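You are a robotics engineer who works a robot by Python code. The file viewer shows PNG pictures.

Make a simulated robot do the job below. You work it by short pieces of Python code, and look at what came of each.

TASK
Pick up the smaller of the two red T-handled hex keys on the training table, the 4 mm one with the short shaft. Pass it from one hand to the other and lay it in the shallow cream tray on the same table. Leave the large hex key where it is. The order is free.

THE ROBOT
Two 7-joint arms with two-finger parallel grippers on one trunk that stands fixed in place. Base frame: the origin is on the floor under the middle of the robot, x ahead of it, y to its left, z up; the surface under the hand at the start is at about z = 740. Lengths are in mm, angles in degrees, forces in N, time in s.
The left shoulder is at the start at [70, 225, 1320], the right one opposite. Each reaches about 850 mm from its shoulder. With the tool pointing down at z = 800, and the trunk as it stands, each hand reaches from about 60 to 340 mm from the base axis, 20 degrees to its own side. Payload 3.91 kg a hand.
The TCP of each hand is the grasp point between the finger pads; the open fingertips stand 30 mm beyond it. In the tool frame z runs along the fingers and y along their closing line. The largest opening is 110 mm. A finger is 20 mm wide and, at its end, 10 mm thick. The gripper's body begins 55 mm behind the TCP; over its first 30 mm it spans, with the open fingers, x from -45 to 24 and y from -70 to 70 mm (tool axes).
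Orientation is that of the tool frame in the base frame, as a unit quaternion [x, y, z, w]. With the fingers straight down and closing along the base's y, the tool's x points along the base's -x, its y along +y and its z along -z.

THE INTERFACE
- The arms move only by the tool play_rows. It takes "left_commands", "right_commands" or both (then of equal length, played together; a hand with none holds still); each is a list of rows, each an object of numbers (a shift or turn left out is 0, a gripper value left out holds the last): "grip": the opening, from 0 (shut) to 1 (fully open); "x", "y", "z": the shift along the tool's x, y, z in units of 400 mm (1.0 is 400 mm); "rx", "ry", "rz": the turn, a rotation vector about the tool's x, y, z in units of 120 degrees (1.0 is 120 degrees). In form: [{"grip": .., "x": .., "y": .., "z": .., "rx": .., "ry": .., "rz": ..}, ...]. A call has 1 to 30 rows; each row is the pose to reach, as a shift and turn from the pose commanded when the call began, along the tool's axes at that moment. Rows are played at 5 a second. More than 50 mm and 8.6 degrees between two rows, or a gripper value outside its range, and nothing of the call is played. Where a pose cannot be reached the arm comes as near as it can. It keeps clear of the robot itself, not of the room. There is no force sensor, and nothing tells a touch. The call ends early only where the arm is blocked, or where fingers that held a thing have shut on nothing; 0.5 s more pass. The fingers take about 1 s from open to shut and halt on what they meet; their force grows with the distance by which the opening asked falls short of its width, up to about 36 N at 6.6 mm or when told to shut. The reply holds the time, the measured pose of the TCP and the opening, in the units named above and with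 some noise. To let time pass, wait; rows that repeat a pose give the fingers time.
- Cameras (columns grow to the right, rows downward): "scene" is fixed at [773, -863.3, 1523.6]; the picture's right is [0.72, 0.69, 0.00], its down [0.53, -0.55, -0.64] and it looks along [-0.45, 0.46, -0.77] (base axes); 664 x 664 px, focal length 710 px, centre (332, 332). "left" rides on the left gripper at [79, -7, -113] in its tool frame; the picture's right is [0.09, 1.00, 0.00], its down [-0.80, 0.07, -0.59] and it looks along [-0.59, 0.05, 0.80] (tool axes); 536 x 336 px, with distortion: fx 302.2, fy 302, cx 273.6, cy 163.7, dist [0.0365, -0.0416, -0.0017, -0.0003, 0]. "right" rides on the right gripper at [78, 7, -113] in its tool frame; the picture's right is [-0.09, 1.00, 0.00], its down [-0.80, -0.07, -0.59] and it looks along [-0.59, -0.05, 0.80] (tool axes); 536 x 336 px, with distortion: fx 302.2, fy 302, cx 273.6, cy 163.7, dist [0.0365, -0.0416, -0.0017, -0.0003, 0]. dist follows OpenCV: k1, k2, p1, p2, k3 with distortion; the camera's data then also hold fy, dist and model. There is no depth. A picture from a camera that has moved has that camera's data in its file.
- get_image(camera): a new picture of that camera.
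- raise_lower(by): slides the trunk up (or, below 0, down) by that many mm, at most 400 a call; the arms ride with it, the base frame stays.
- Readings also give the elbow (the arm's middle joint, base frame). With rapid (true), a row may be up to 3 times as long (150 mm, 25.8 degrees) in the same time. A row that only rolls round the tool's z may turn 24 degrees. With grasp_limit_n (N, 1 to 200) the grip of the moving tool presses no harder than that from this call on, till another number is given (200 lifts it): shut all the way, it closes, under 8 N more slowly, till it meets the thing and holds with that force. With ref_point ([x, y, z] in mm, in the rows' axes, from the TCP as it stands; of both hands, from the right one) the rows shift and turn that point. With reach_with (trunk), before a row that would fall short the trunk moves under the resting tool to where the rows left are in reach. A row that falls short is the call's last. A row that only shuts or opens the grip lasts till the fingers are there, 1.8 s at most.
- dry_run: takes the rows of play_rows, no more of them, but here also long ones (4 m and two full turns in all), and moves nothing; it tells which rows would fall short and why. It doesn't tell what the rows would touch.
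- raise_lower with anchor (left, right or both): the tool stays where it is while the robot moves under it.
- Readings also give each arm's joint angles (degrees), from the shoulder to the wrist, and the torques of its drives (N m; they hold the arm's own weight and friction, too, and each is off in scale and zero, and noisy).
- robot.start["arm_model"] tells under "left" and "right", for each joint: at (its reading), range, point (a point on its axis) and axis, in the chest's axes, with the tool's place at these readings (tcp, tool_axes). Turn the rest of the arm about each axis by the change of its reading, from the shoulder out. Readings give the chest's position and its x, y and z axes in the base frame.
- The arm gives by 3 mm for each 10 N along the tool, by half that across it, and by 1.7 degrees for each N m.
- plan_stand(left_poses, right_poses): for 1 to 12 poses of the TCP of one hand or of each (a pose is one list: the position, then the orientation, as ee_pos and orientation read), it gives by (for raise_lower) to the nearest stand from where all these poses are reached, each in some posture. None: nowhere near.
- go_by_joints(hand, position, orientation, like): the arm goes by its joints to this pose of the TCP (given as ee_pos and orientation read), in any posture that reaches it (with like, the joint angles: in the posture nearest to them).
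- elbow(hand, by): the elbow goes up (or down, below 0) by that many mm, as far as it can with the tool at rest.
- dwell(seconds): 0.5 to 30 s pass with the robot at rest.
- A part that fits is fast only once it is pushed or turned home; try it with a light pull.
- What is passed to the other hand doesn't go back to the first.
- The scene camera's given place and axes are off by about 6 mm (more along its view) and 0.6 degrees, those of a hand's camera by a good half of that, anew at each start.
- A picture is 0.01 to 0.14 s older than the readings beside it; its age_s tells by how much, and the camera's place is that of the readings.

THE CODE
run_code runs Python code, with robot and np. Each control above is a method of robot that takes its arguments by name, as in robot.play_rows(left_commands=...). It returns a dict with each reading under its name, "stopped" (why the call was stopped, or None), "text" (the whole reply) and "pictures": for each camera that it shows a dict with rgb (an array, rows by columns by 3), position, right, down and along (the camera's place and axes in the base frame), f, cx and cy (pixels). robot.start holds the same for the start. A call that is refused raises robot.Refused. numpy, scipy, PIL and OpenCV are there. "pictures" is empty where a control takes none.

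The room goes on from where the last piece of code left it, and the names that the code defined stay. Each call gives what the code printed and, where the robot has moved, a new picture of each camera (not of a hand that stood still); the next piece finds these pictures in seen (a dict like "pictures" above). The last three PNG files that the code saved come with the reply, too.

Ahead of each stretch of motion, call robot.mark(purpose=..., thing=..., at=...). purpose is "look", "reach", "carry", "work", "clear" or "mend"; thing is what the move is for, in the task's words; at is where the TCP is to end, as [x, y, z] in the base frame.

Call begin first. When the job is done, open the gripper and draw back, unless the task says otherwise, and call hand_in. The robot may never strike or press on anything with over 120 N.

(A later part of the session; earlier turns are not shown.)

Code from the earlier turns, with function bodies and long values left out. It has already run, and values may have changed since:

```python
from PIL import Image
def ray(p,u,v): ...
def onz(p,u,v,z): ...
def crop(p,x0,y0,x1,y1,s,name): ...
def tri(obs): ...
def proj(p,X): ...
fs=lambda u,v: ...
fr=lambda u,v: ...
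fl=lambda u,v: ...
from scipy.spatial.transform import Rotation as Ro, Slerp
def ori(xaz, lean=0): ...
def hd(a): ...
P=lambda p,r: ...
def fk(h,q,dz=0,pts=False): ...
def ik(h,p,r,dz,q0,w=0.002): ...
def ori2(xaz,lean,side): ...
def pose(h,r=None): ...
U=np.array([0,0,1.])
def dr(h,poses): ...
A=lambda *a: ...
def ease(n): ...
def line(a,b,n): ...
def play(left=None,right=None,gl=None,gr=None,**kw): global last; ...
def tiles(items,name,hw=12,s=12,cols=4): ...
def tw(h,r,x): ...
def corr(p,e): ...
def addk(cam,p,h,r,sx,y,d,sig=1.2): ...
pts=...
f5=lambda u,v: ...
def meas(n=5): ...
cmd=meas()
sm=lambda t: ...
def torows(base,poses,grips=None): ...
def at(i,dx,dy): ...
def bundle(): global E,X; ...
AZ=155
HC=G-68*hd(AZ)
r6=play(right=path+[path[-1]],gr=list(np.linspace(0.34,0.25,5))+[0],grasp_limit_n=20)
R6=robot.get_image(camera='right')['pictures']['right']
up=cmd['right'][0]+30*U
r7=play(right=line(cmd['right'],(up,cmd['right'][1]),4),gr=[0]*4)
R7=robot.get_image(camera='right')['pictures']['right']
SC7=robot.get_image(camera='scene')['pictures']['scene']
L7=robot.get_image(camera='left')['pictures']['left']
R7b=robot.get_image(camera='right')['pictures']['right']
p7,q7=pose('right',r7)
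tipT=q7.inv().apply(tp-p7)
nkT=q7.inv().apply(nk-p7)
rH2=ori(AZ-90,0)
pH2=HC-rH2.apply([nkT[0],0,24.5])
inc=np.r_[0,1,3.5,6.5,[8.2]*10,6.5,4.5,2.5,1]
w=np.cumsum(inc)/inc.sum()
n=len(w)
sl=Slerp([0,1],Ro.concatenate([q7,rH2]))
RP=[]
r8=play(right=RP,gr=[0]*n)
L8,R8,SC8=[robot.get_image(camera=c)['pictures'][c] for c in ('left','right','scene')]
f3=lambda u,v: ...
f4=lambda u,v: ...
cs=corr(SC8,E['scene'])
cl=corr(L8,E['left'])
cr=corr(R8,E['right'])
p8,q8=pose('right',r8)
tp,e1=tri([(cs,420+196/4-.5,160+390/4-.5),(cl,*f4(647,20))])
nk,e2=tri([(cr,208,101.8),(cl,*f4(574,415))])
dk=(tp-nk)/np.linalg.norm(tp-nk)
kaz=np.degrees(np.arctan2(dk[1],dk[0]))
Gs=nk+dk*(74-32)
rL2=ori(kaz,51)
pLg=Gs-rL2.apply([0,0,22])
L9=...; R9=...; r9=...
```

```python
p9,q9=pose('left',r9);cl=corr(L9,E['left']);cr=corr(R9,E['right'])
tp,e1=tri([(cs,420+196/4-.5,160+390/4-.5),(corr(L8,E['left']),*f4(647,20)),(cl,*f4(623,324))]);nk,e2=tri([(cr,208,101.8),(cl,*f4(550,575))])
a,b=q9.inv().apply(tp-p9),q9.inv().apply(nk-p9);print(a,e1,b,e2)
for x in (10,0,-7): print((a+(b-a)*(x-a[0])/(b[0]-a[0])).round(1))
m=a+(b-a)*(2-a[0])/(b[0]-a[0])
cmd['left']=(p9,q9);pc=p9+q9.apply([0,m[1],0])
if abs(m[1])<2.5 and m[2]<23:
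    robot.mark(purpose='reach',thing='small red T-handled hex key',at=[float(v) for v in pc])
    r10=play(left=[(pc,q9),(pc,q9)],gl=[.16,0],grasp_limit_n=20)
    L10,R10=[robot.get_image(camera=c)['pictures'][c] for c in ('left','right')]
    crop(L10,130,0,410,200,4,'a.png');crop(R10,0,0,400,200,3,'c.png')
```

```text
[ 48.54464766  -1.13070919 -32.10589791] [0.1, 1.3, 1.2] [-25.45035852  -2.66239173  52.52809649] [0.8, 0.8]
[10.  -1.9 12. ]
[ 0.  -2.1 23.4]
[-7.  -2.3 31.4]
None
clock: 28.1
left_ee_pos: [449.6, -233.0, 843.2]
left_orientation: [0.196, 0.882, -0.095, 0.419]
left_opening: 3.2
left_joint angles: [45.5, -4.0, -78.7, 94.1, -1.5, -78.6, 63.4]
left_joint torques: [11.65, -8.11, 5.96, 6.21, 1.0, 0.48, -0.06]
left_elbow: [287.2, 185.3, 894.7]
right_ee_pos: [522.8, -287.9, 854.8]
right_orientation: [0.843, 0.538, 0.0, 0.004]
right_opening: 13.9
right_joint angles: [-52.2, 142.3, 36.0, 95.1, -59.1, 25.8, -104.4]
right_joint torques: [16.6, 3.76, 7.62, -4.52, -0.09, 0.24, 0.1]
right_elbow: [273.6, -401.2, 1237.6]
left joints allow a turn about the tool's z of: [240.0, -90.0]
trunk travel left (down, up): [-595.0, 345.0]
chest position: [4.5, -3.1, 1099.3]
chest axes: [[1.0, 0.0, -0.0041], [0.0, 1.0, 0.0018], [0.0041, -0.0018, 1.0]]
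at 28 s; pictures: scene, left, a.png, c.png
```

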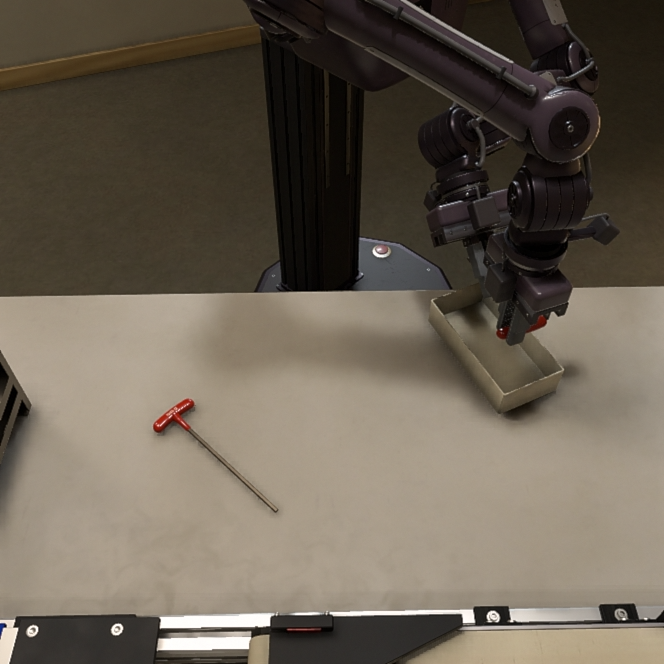

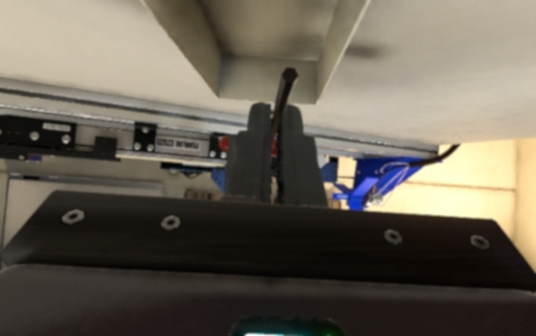

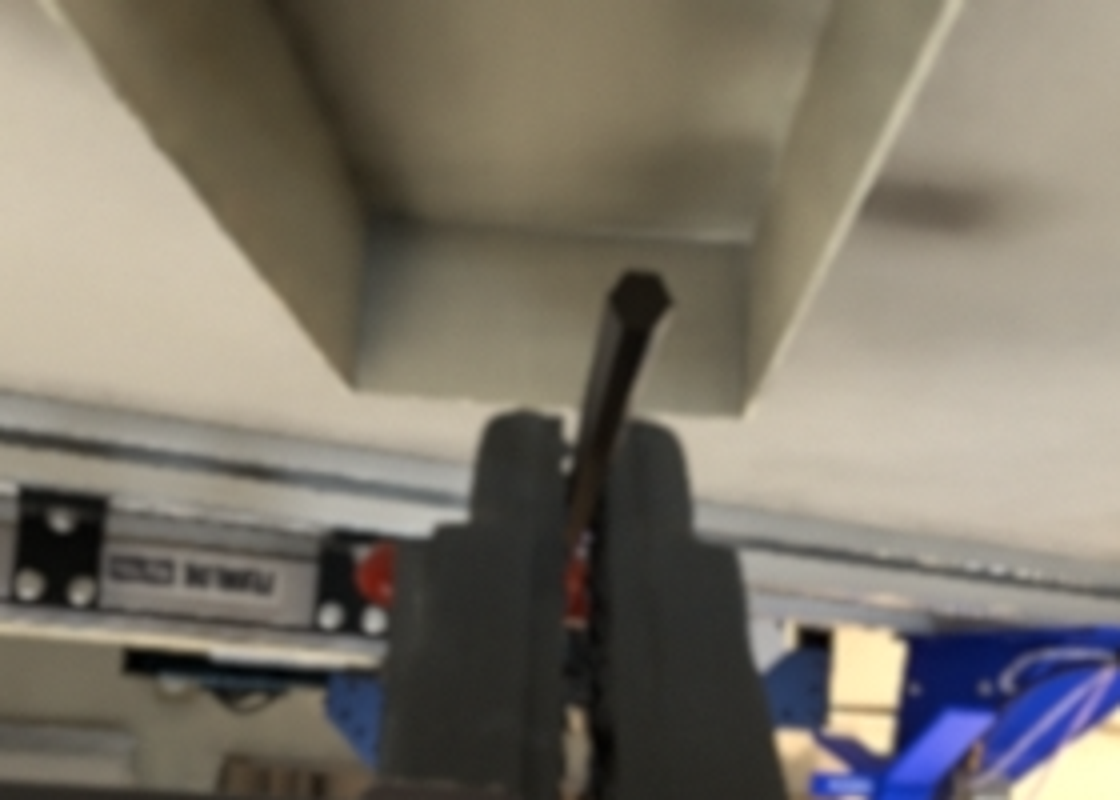

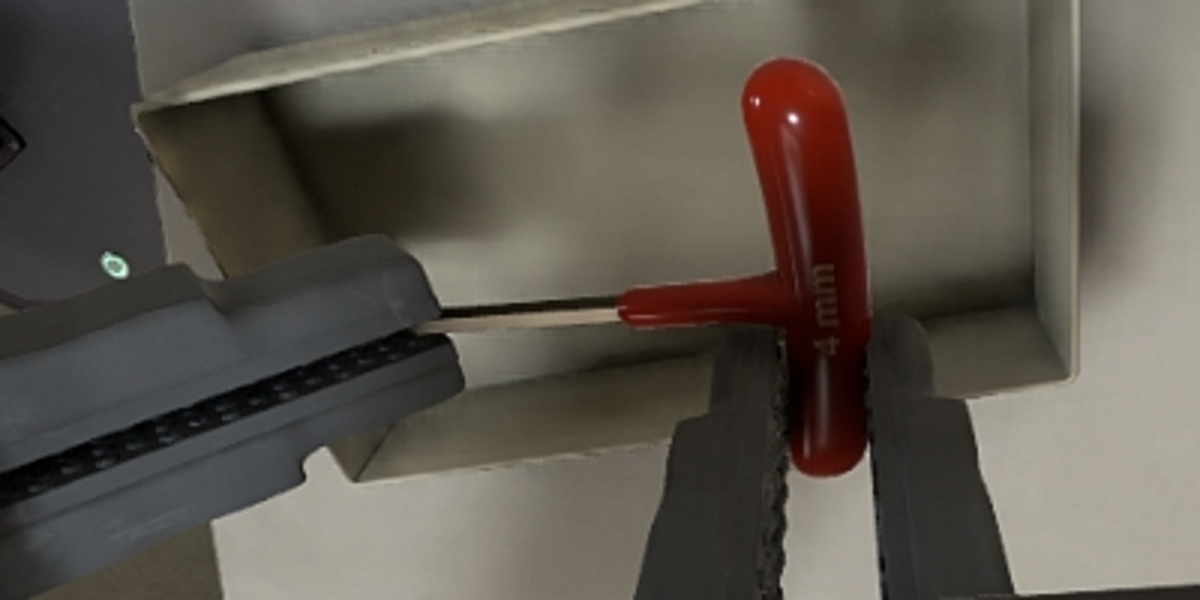

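```python
cmd['right']=pose('right',r10);pr,qr=cmd['right']
up=pr+60*U+A(-8,-4,0)
robot.mark(purpose='clear',thing='small red T-handled hex key',at=[float(v) for v in up])
r11=play(right=[(pr,qr)]+line(cmd['right'],(up,qr),5),gr=[.32]*6)
L11,R11,SC11=[robot.get_image(camera=c)['pictures'][c] for c in ('left','right','scene')]
crop(L11,130,0,410,200,4,'a.png');crop(SC11,420,240,600,420,5,'b.png');crop(R11,0,0,400,200,3,'c.png')
```

```text
None
clock: 30.1
left_ee_pos: [450.7, -232.5, 843.1]
left_orientation: [0.196, 0.881, -0.095, 0.42]
left_opening: 3.3
left_joint angles: [45.4, -3.9, -78.5, 94.1, -1.7, -78.2, 63.3]
left_joint torques: [11.3, -7.97, 6.55, 7.07, 1.02, 0.44, -0.06]
left_elbow: [284.8, 185.2, 896.4]
right_ee_pos: [515.2, -292.2, 914.9]
right_orientation: [0.843, 0.538, 0.001, 0.003]
right_opening: 34.8
right_joint angles: [-43.4, 141.8, 35.4, 97.0, -64.3, 31.4, -106.4]
right_joint torques: [14.99, 4.21, 7.04, -5.73, -0.14, 0.09, 0.11]
right_elbow: [245.9, -401.8, 1265.5]
right joints allow a turn about the tool's z of: [280.0, -70.0]
trunk travel left (down, up): [-595.0, 345.0]
chest position: [4.2, -3.2, 1099.3]
chest axes: [[1.0, 0.0, -0.0038], [0.0, 1.0, 0.0019], [0.0038, -0.0019, 1.0]]
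at 30 s; pictures: scene, right, a.png, b.png, c.png
```

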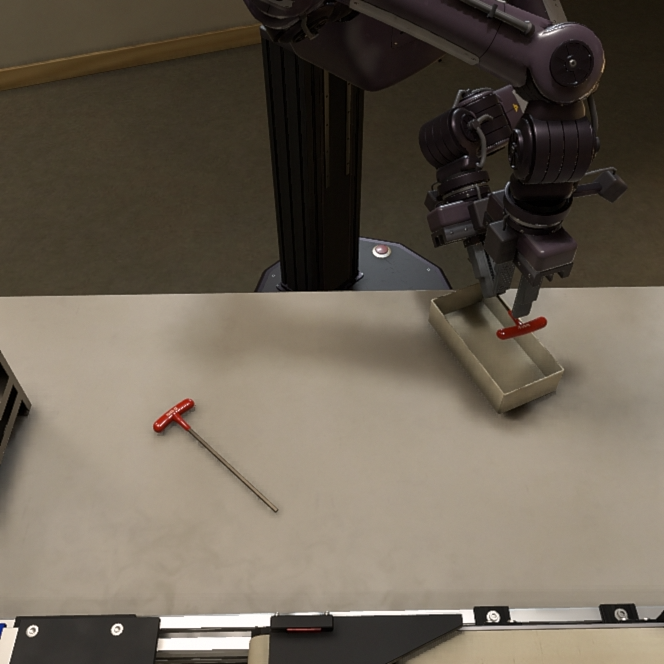

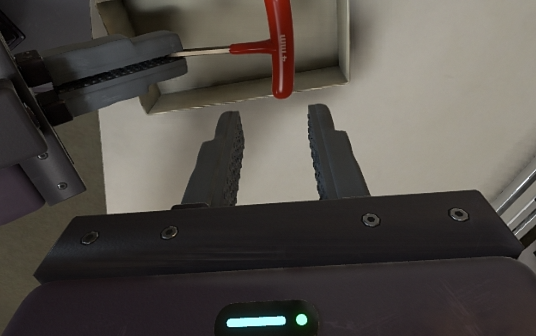

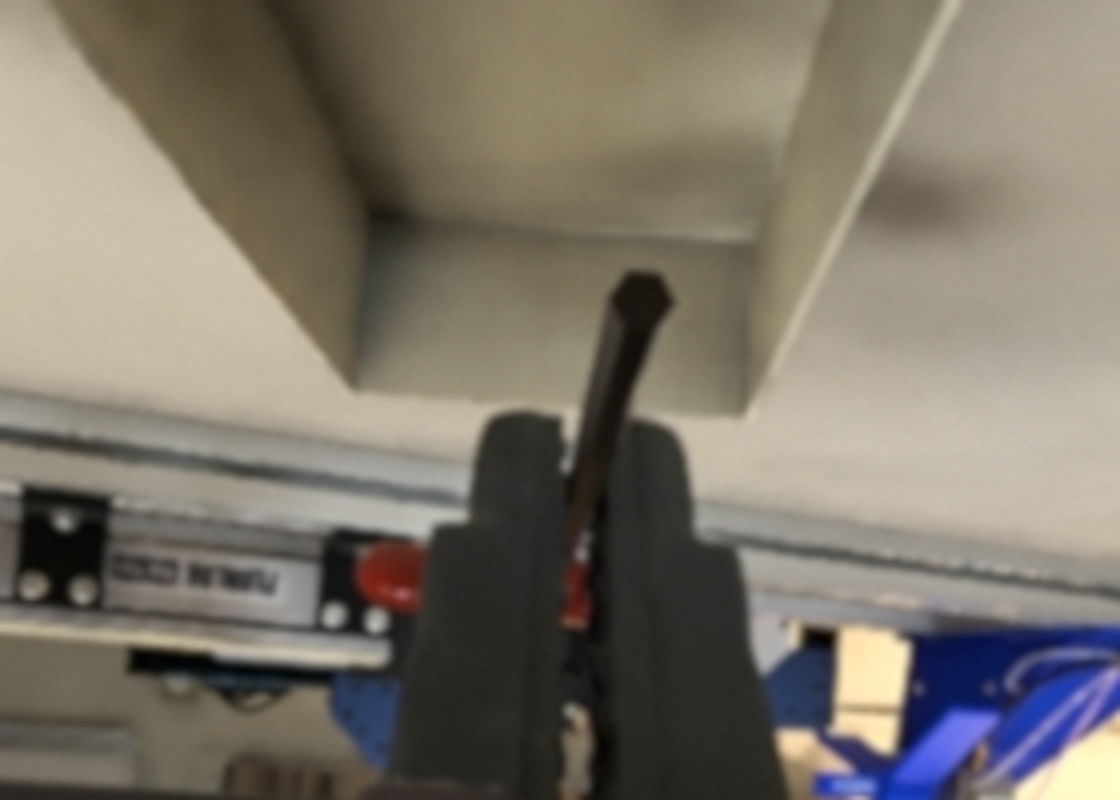

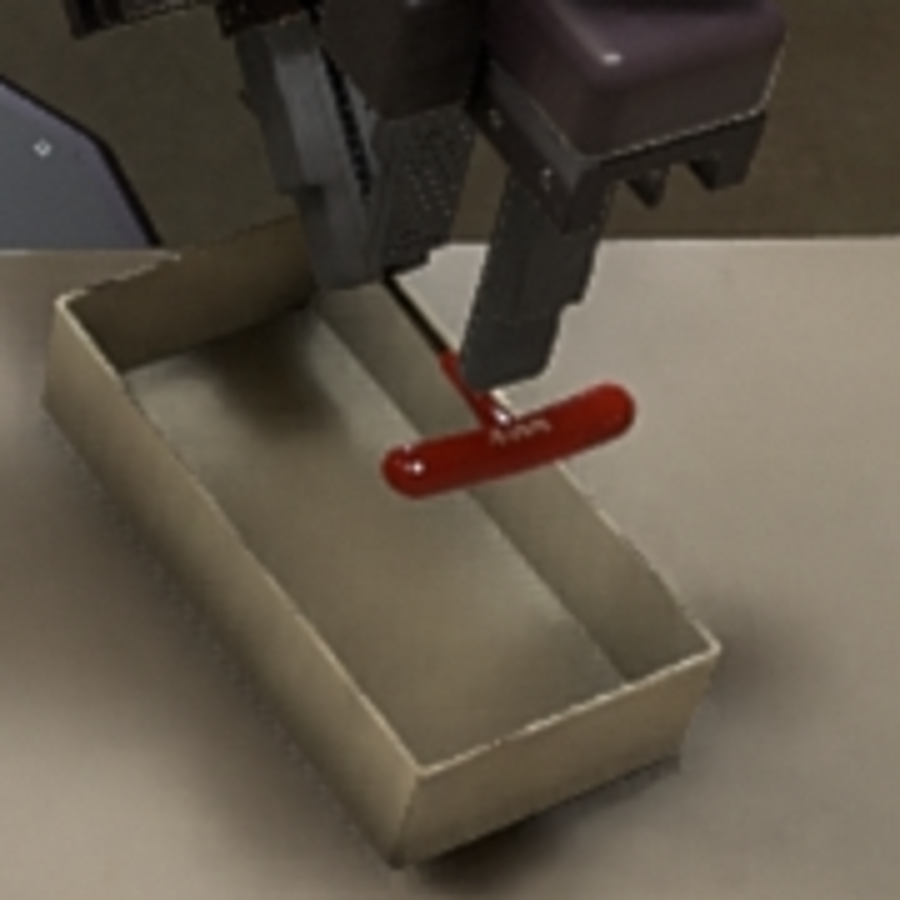

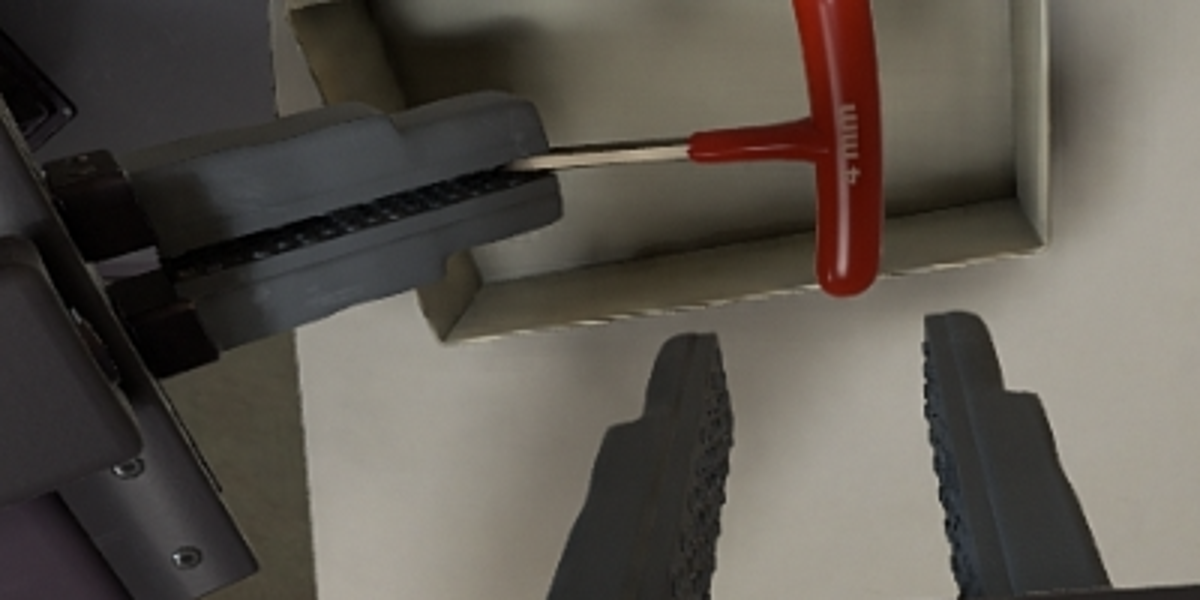

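```python
pL,qL=pose('left',r11);cs=corr(SC11,E['scene']);cl=corr(L11,E['left']);cr=corr(R11,E['right'])
fs5=lambda u,v:(420+u/5-.5,240+v/5-.5)
cA,e1=tri([(cs,*fs5(409,470)),(cr,*f3(847,266)),(cl,*f4(390,577))]);nk,e2=tri([(cs,*fs5(448,357)),(cr,*f3(694,148))])
cB=onz(cs,*fs5(609,410),cA[2]);print(cA,e1,nk,e2,cB,np.linalg.norm(cB-cA))
o,d=ray(cl,*f4(641,298));ts=np.linspace(50,130,801);tp=o+d*ts[np.argmin(np.abs(np.linalg.norm(o+np.outer(ts,d)-nk,axis=1)-112.5))]
K={k:qL.inv().apply(v-pL) for k,v in dict(cA=cA,cB=cB,nk=nk,tp=tp).items()};print({k:v.round(1) for k,v in K.items()})
TC=np.mean([X[k] for k in ('nearR','nearL','farR','farL')],0);du=X['farR']+X['farL']-X['nearR']-X['nearL'];taz=np.degrees(np.arctan2(du[1],du[0]));print(TC,taz)
tray=lambda w:A((w-TC)@hd(taz),(w-TC)@hd(taz+90),w[2])
rT=ori(taz+180,44.5);hm=(K['cA']+K['cB'])/2
FL=742.5
pT=TC+hd(taz)*66.5-rT.apply(hm);pT[2]=max(FL+7.3+0.3-rT.apply(hm)[2],FL+1.2-rT.apply([10,0,30])[2])
print(pT)
for k,v in dict(K,corner=A(10,0,30),f1=A(10,0,-25),body=A(24,0,-55),cam=A(79,-7,-113)).items(): print(k,tray(pT+rT.apply(v)).round(1))
cmd['left']=(pL,qL)
print(robot.dry_run(left_commands=torows(cmd['left'],[(pT+48*U,rT),(pT+24*U,rT),(pT,rT),(pT+30*U+hd(taz+180)*10,rT),(pT+100*U+hd(taz+180)*50,rT)]))['text'])
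```

```text
[ 517.2 -297.5  828.3] [1.7, 1.1, 1.4] [ 502.4 -258.3  830.5] [0.2, 0.2] [ 542.31543037 -242.85213646  828.3       ] 60.142944994406584
{'cA': array([-43.7, -30.5,  77.6]), 'cB': array([-43.5,  29.6,  77.1]), 'nk': array([-26.5,  -1.3,  52.8]), 'tp': array([ 51.6,  -0.7, -28.1])}
[ 493.29550148 -264.1136927   782.64339563] -20.528664568746002
[ 475.81769937 -257.08947161  774.73827519]
cA [ 66.7 -30.1 750. ]
cB [ 66.3  30.1 750.2]
nk [ 37.1  -0.9 755.7]
tp [-7.530e+01 -3.000e-01  7.587e+02]
corner [-4.900e+00  4.000e-01  7.463e+02]
f1 [-4.350e+01  4.000e-01  7.856e+02]
body [-7.450e+01  4.000e-01  7.971e+02]
cam [-154.4   -6.6  800. ]
every row is in reach
at 30 s; pictures: scene
```

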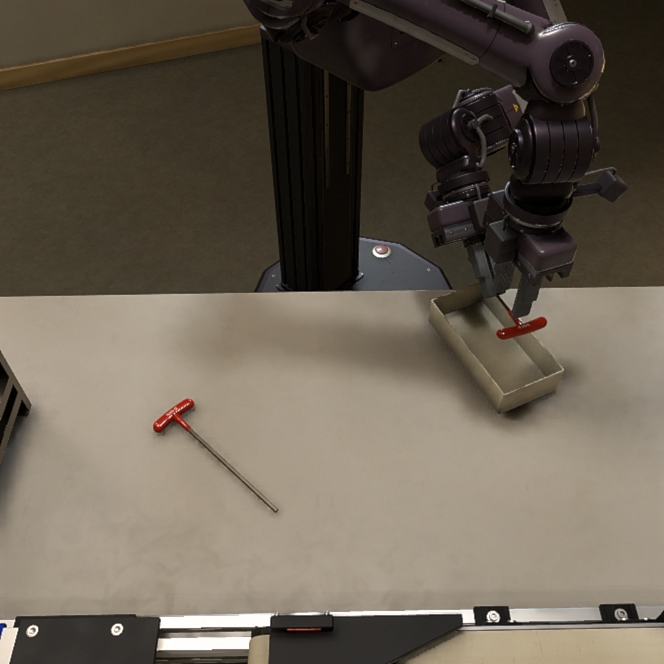

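```python
pT=pT+hd(taz)*1.0;pT[2]=773.0
robot.mark(purpose='carry',thing='small red T-handled hex key',at=[float(v) for v in pT])
r12=play(left=line(cmd['left'],(pT+49*U,rT),6),gl=[0]*6)
L12,R12,SC12=[robot.get_image(camera=c)['pictures'][c] for c in ('left','right','scene')]
crop(L12,130,0,410,200,4,'a.png');crop(SC12,420,240,600,420,5,'b.png');crop(R12,0,0,400,200,3,'c.png')
pL,qL=pose('left',r12)
for k,v in K.items(): print(k,tray(pL+qL.apply(v)).round(1).tolist())
```

```text
None
clock: 31.6
left_ee_pos: [475.4, -257.9, 821.9]
left_orientation: [0.166, 0.909, -0.066, 0.376]
left_opening: 3.3
left_joint angles: [43.5, -13.0, -73.3, 80.0, -3.3, -78.7, 61.6]
left_joint torques: [11.39, -9.62, 5.8, 7.41, 0.98, 0.36, -0.02]
left_elbow: [272.2, 140.5, 894.0]
right_ee_pos: [515.5, -291.5, 914.7]
right_orientation: [0.843, 0.538, 0.0, 0.003]
right_opening: 34.8
right_joint angles: [-43.4, 141.8, 35.4, 96.9, -64.3, 31.4, -106.3]
right_joint torques: [15.92, 4.06, 7.17, -5.35, -0.12, 0.02, 0.13]
right_elbow: [247.6, -400.8, 1262.4]
left joints allow a turn about the tool's z of: [190.0, -10.0]
trunk travel left (down, up): [-595.0, 345.0]
chest position: [4.5, -3.5, 1099.3]
chest axes: [[1.0, 0.0, -0.0041], [0.0, 1.0, 0.0022], [0.0041, -0.0022, 1.0]]
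cA [66.8, -30.9, 797.6]
cB [66.3, 29.2, 798.1]
nk [37.2, -1.8, 803.2]
tp [-75.3, -1.1, 805.4]
at 32 s; pictures: scene, left, a.png, b.png, c.png
```

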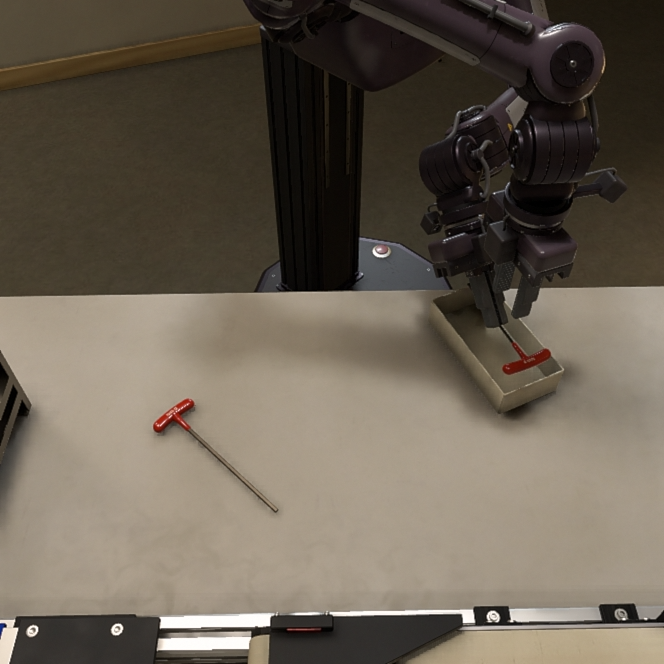

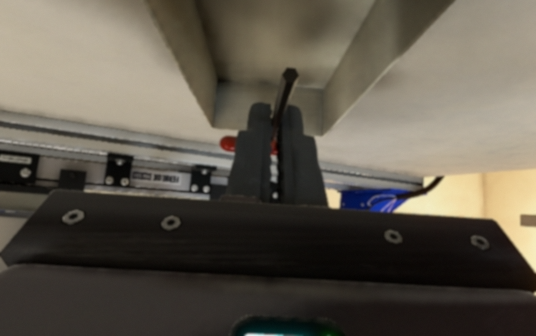

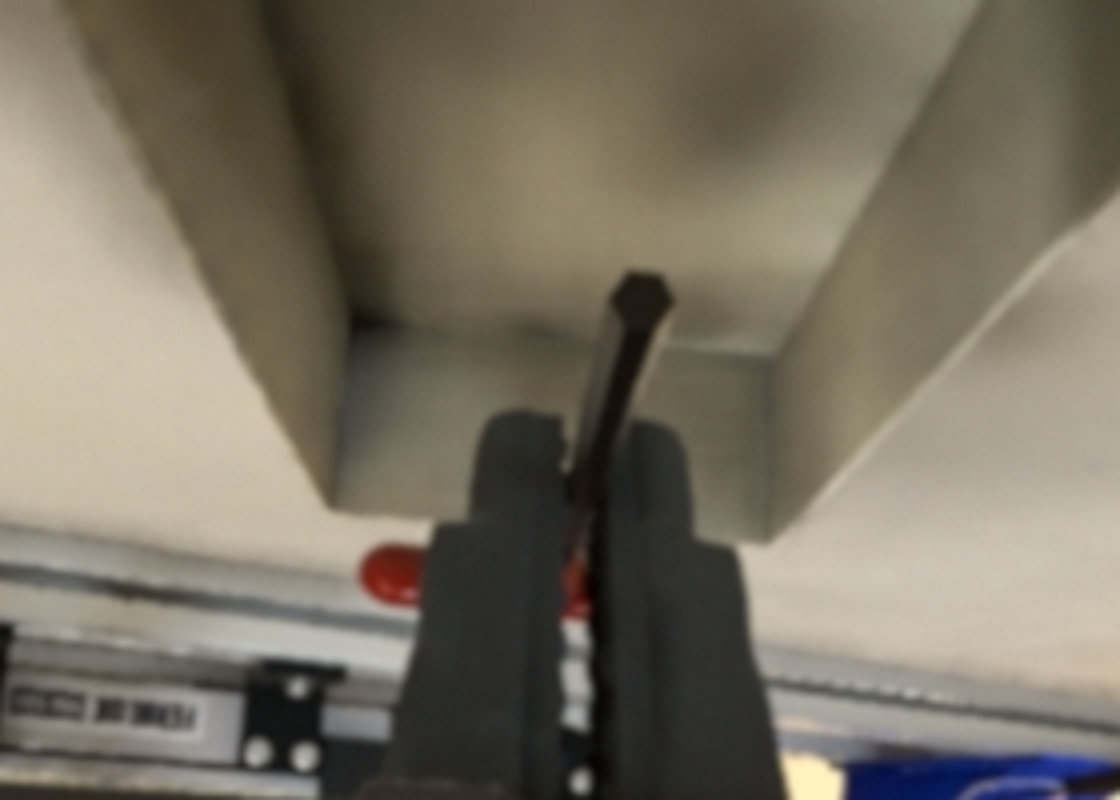

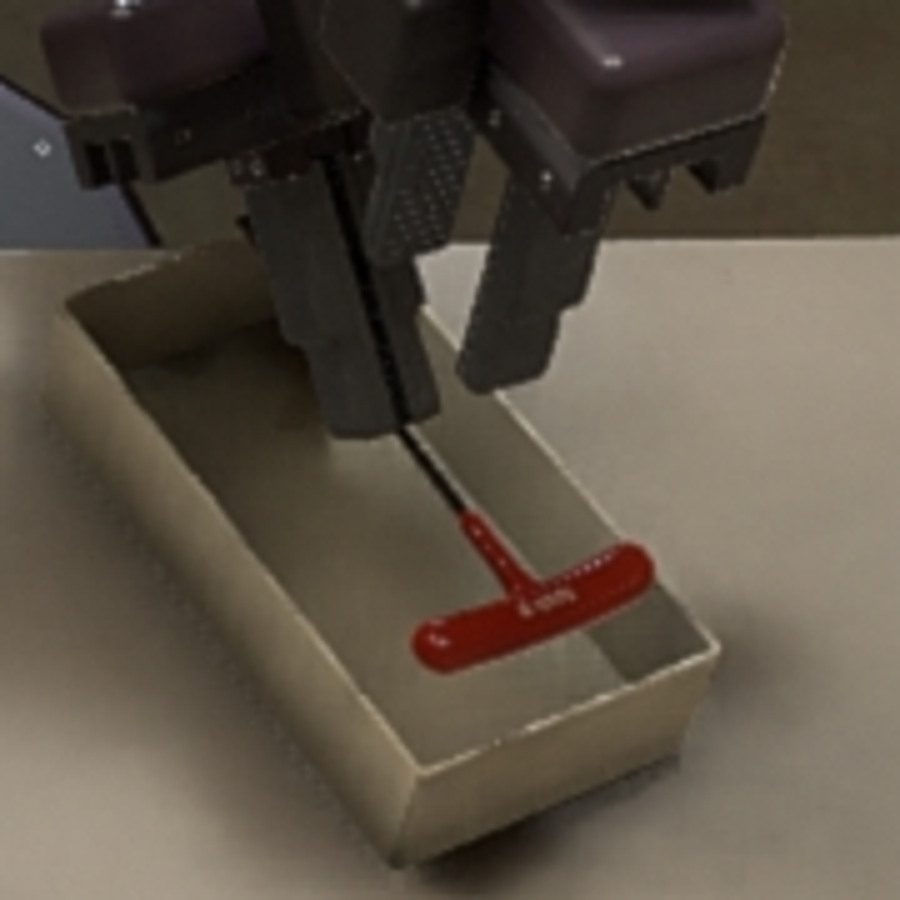

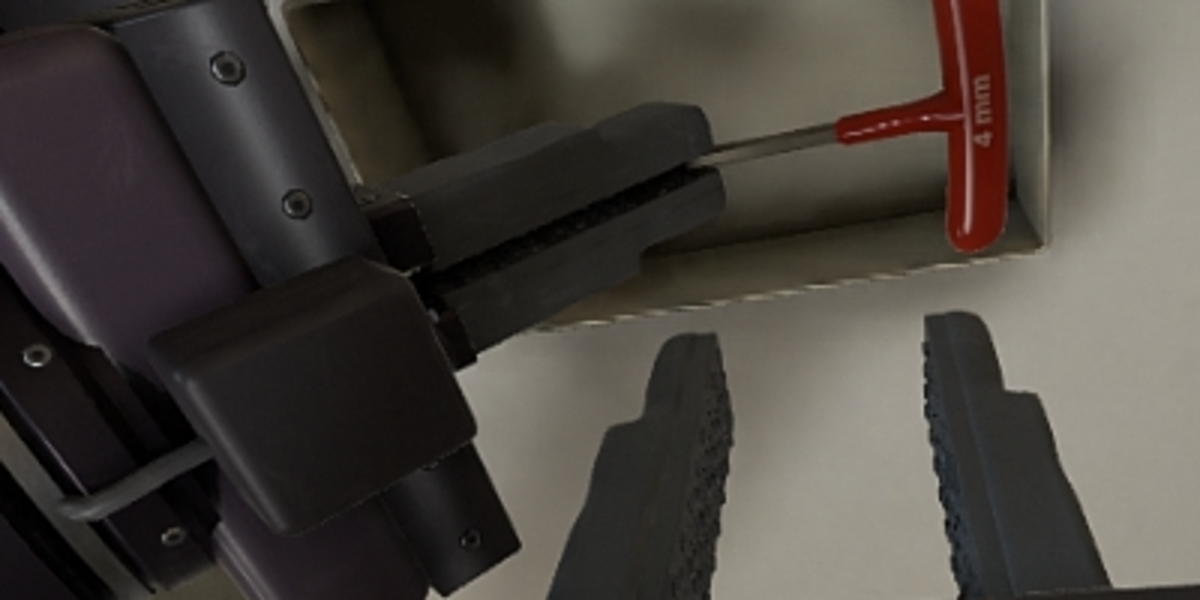

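```python
cs=corr(SC12,E['scene']);cl=corr(L12,E['left']);cr=corr(R12,E['right'])
cA,e1=tri([(cs,*fs5(441,645)),(cr,*f3(976,222)),(cl,*f4(392,576))]);cB=onz(cs,*fs5(628,569),cA[2])
tp,e2=tri([(cs,*fs5(240,218)),(cl,*f4(641,298))])
print(tray(cA).round(1),e1,tray(cB).round(1),tray(tp).round(1),e2)
mid=tray((cA+cB)/2)
if abs(mid[1])<4 and 62<mid[0]<73:
    cmd['left']=(pL,qL)
    pT=pL-hd(taz+90)*mid[1]+hd(taz)*(68-mid[0]);pT[2]=max(772.5,pL[2]-(mid[2]-750.0));print(pT)
    robot.mark(purpose='carry',thing='small red T-handled hex key',at=[float(v) for v in pT])
    r13=play(left=line(cmd['left'],(pT,qL),7),gl=[0]*7)
    L13,R13,SC13=[robot.get_image(camera=c)['pictures'][c] for c in ('left','right','scene')]
    crop(L13,130,0,410,200,4,'a.png');crop(SC13,420,240,600,420,5,'b.png');crop(R13,0,0,400,200,3,'c.png')
```

```text
[ 68.5 -29.4 799.4] [1.4, 1.0, 1.3] [ 67.5  29.7 799.4] [-7.570e+01  1.000e-01  8.092e+02] [0.7, 0.7]
[ 475.36807074 -258.00424355  772.5       ]
None
clock: 33.9
left_ee_pos: [474.8, -256.3, 771.9]
left_orientation: [0.166, 0.909, -0.069, 0.376]
left_opening: 3.3
left_joint angles: [42.8, -11.9, -78.4, 75.4, -0.1, -72.8, 63.5]
left_joint torques: [10.74, -7.21, 5.19, 5.77, 0.82, 0.16, -0.12]
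left_elbow: [271.9, 145.0, 891.3]
right_ee_pos: [515.3, -291.5, 914.9]
right_orientation: [0.843, 0.538, 0.0, 0.003]
right_opening: 34.8
right_joint angles: [-43.5, 141.9, 35.4, 96.9, -64.3, 31.4, -106.3]
right_joint torques: [15.26, 4.23, 7.32, -5.56, -0.11, 0.03, 0.11]
right_elbow: [247.6, -400.8, 1262.4]
left joints allow a turn about the tool's z of: [150.0, -10.0]
trunk travel left (down, up): [-595.0, 345.0]
chest position: [4.1, -3.4, 1099.3]
chest axes: [[1.0, -0.0001, -0.0037], [0.0001, 1.0, 0.0021], [0.0037, -0.0021, 1.0]]
at 34 s; pictures: scene, left, a.png, b.png, c.png
```

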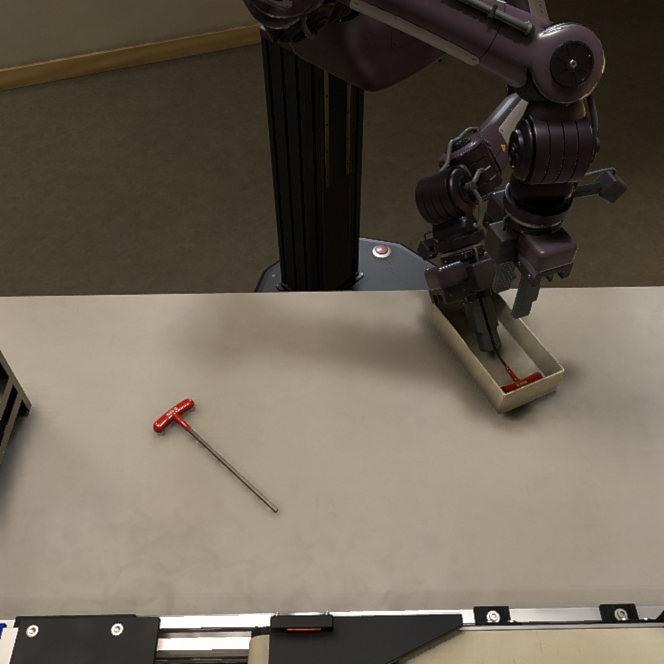

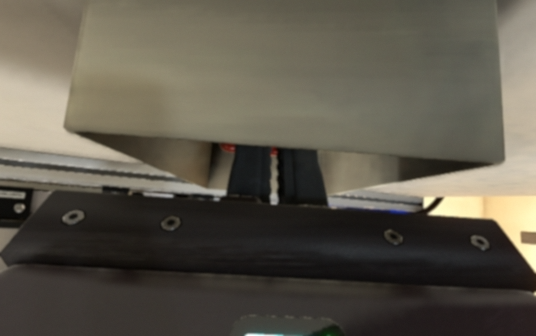

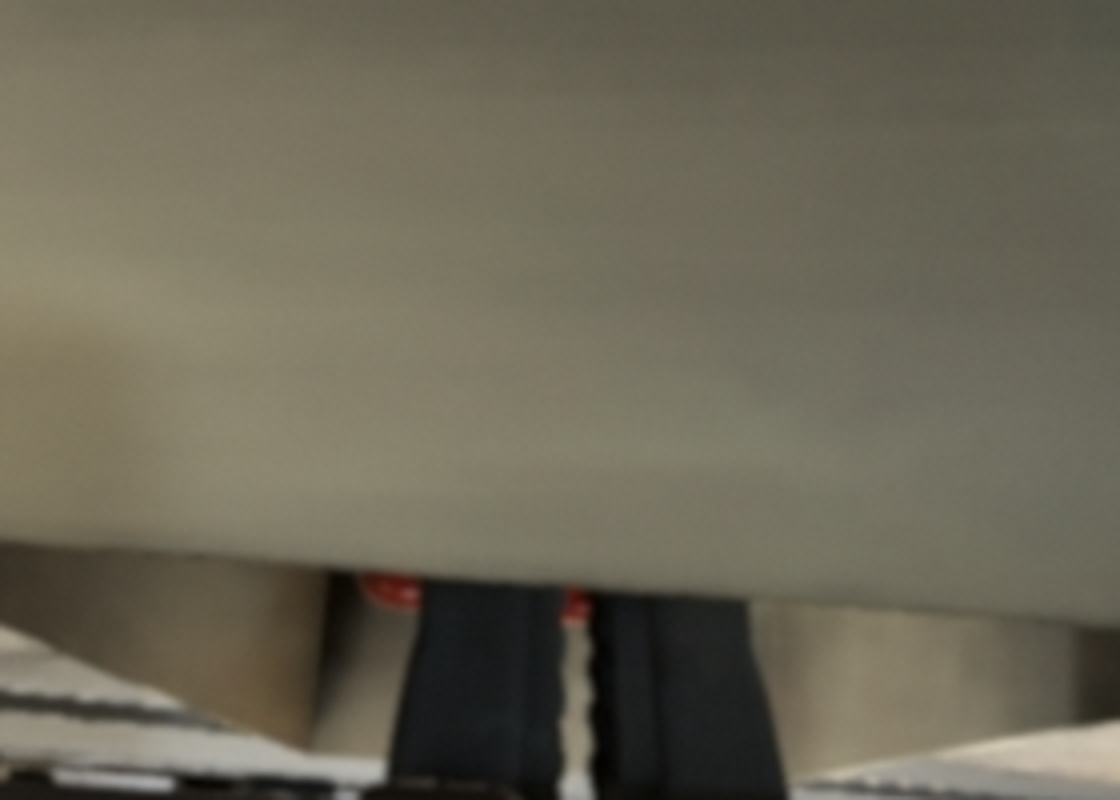

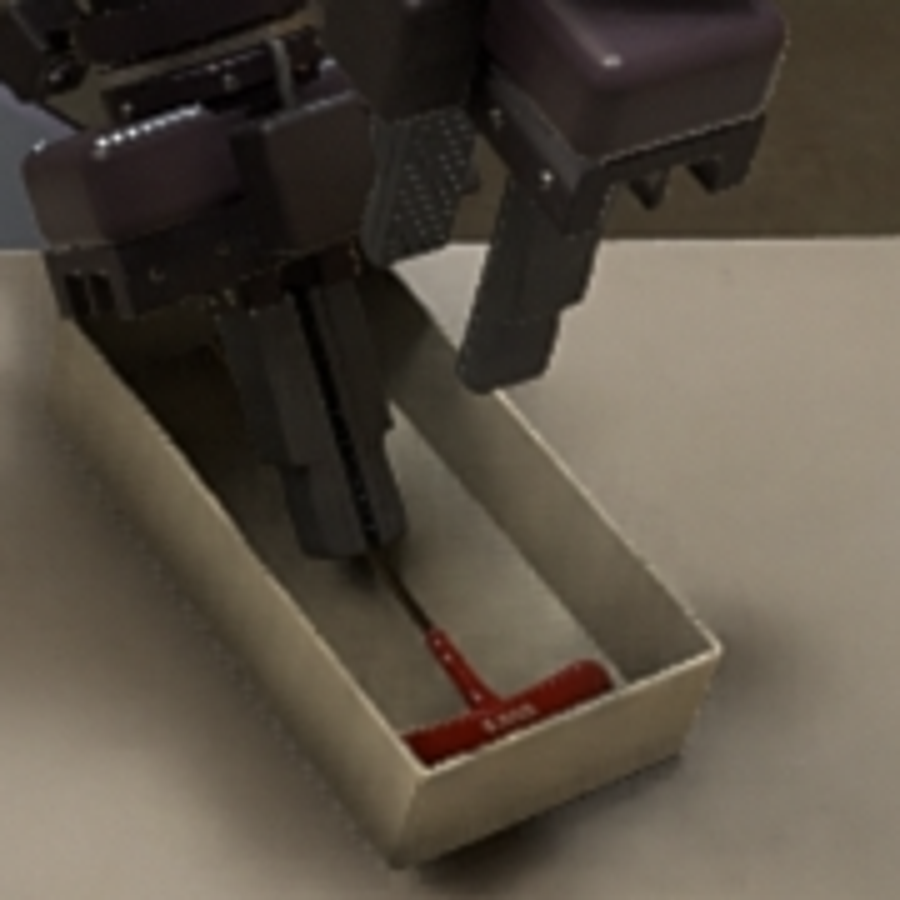

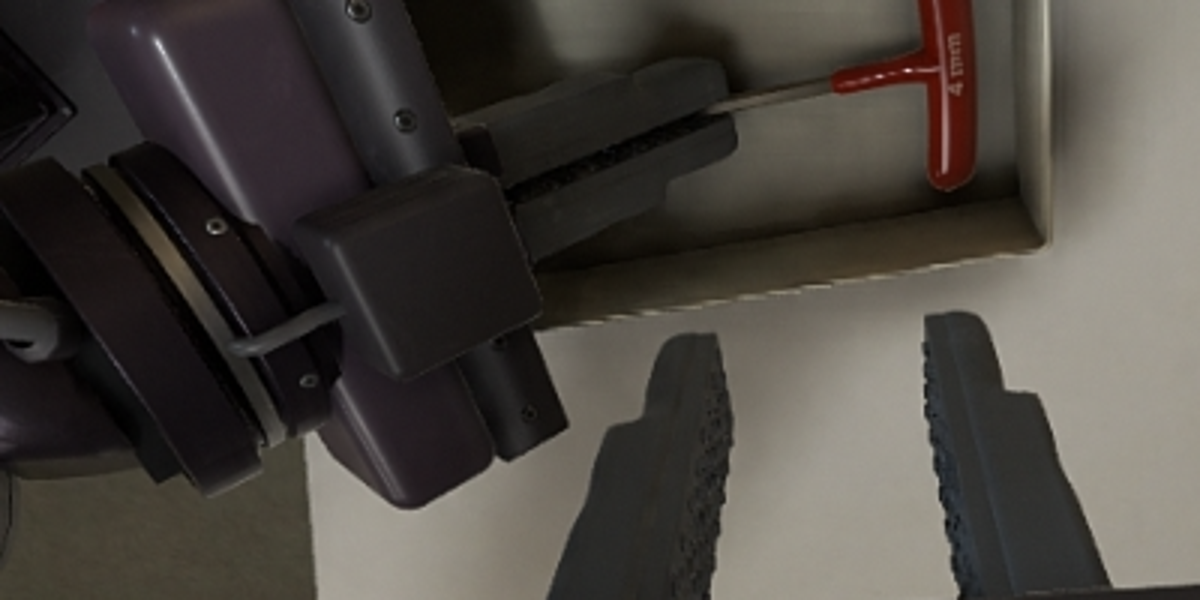

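```python
cmd['left']=pose('left',r13);pl,ql=cmd['left']
end=pl+115*U+75*hd(taz+180)
robot.mark(purpose='clear',thing='small red T-handled hex key',at=[float(v) for v in end])
r14=play(left=[(pl,ql)]+line(cmd['left'],(end,ql),8),gl=[.22]*9)
L14,R14,SC14=[robot.get_image(camera=c)['pictures'][c] for c in ('left','right','scene')]
crop(SC14,420,240,600,420,5,'b.png');crop(R14,0,0,400,200,3,'c.png')
```

```text
None
clock: 37.3
left_ee_pos: [403.7, -232.3, 889.4]
left_orientation: [0.166, 0.909, -0.068, 0.376]
left_opening: 24.3
left_joint angles: [42.0, -10.8, -74.1, 98.7, -1.3, -94.9, 60.2]
left_joint torques: [10.51, -8.94, 5.14, 6.5, 0.77, 0.31, -0.04]
left_elbow: [267.2, 150.0, 886.0]
right_ee_pos: [515.4, -291.5, 914.8]
right_orientation: [0.843, 0.538, 0.0, 0.003]
right_opening: 34.8
right_joint angles: [-43.5, 141.9, 35.4, 96.9, -64.3, 31.4, -106.4]
right_joint torques: [15.95, 3.62, 7.16, -5.47, -0.13, 0.01, 0.12]
right_elbow: [247.6, -400.8, 1262.4]
left joints allow a turn about the tool's z of: [40.0, -140.0]
trunk travel left (down, up): [-595.0, 345.0]
chest position: [4.2, -3.3, 1099.3]
chest axes: [[1.0, 0.0, -0.0038], [0.0, 1.0, 0.002], [0.0038, -0.002, 1.0]]
at 37 s; pictures: scene, left, b.png, c.png
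```

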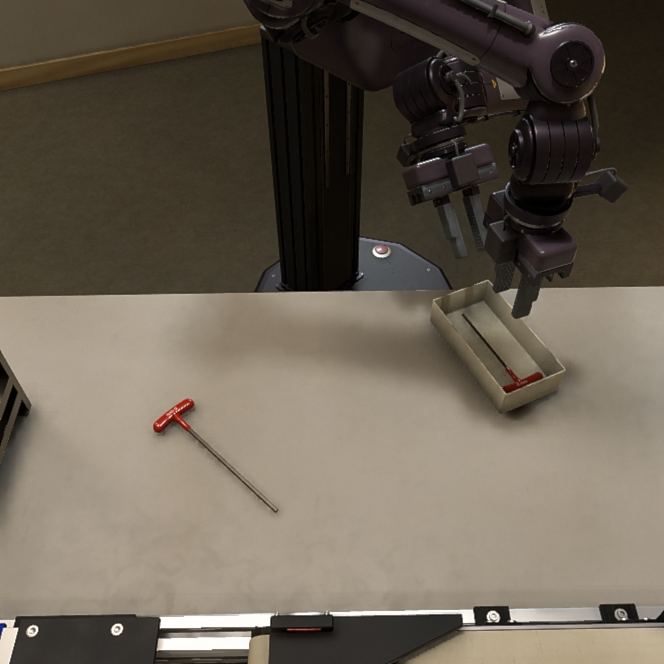

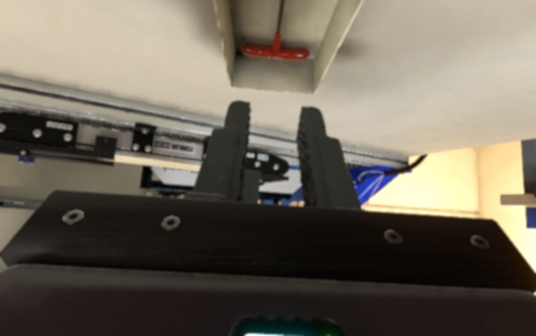

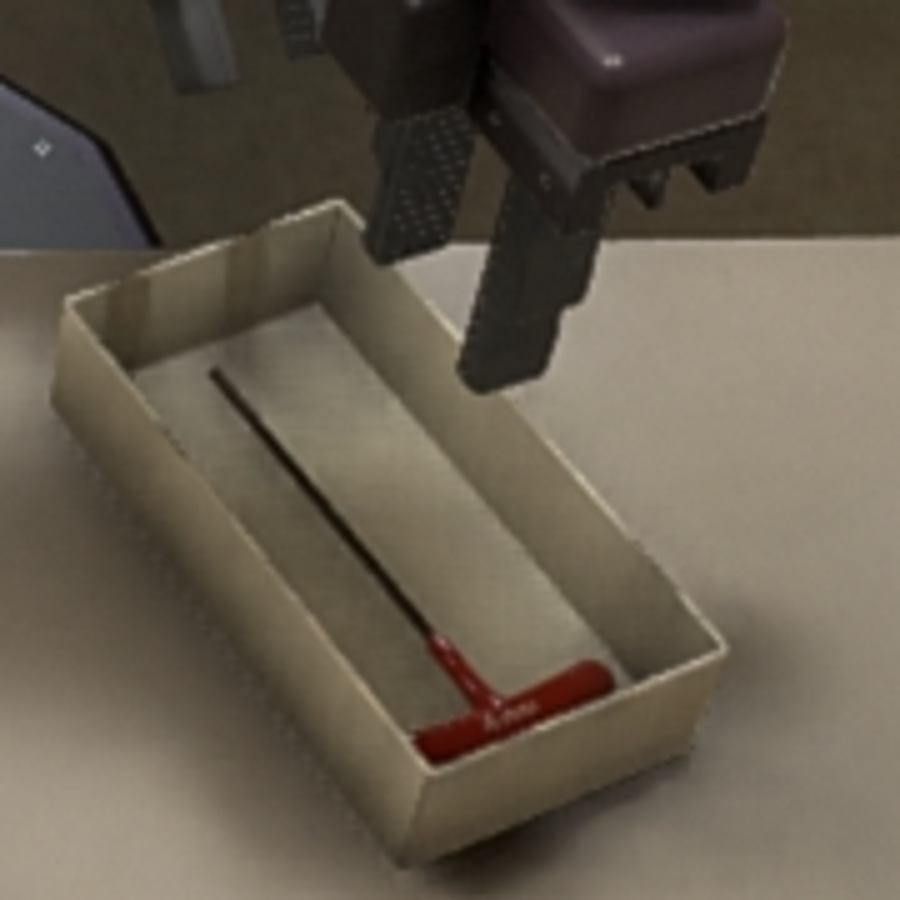

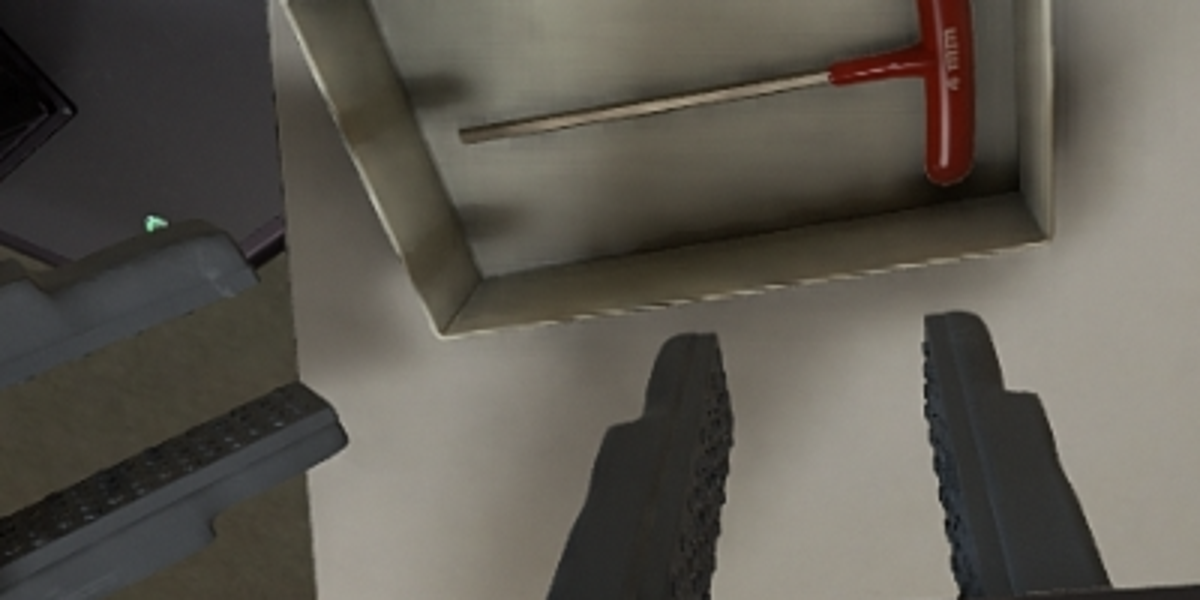

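Request:
hand_in()

```text
Handed in.
```

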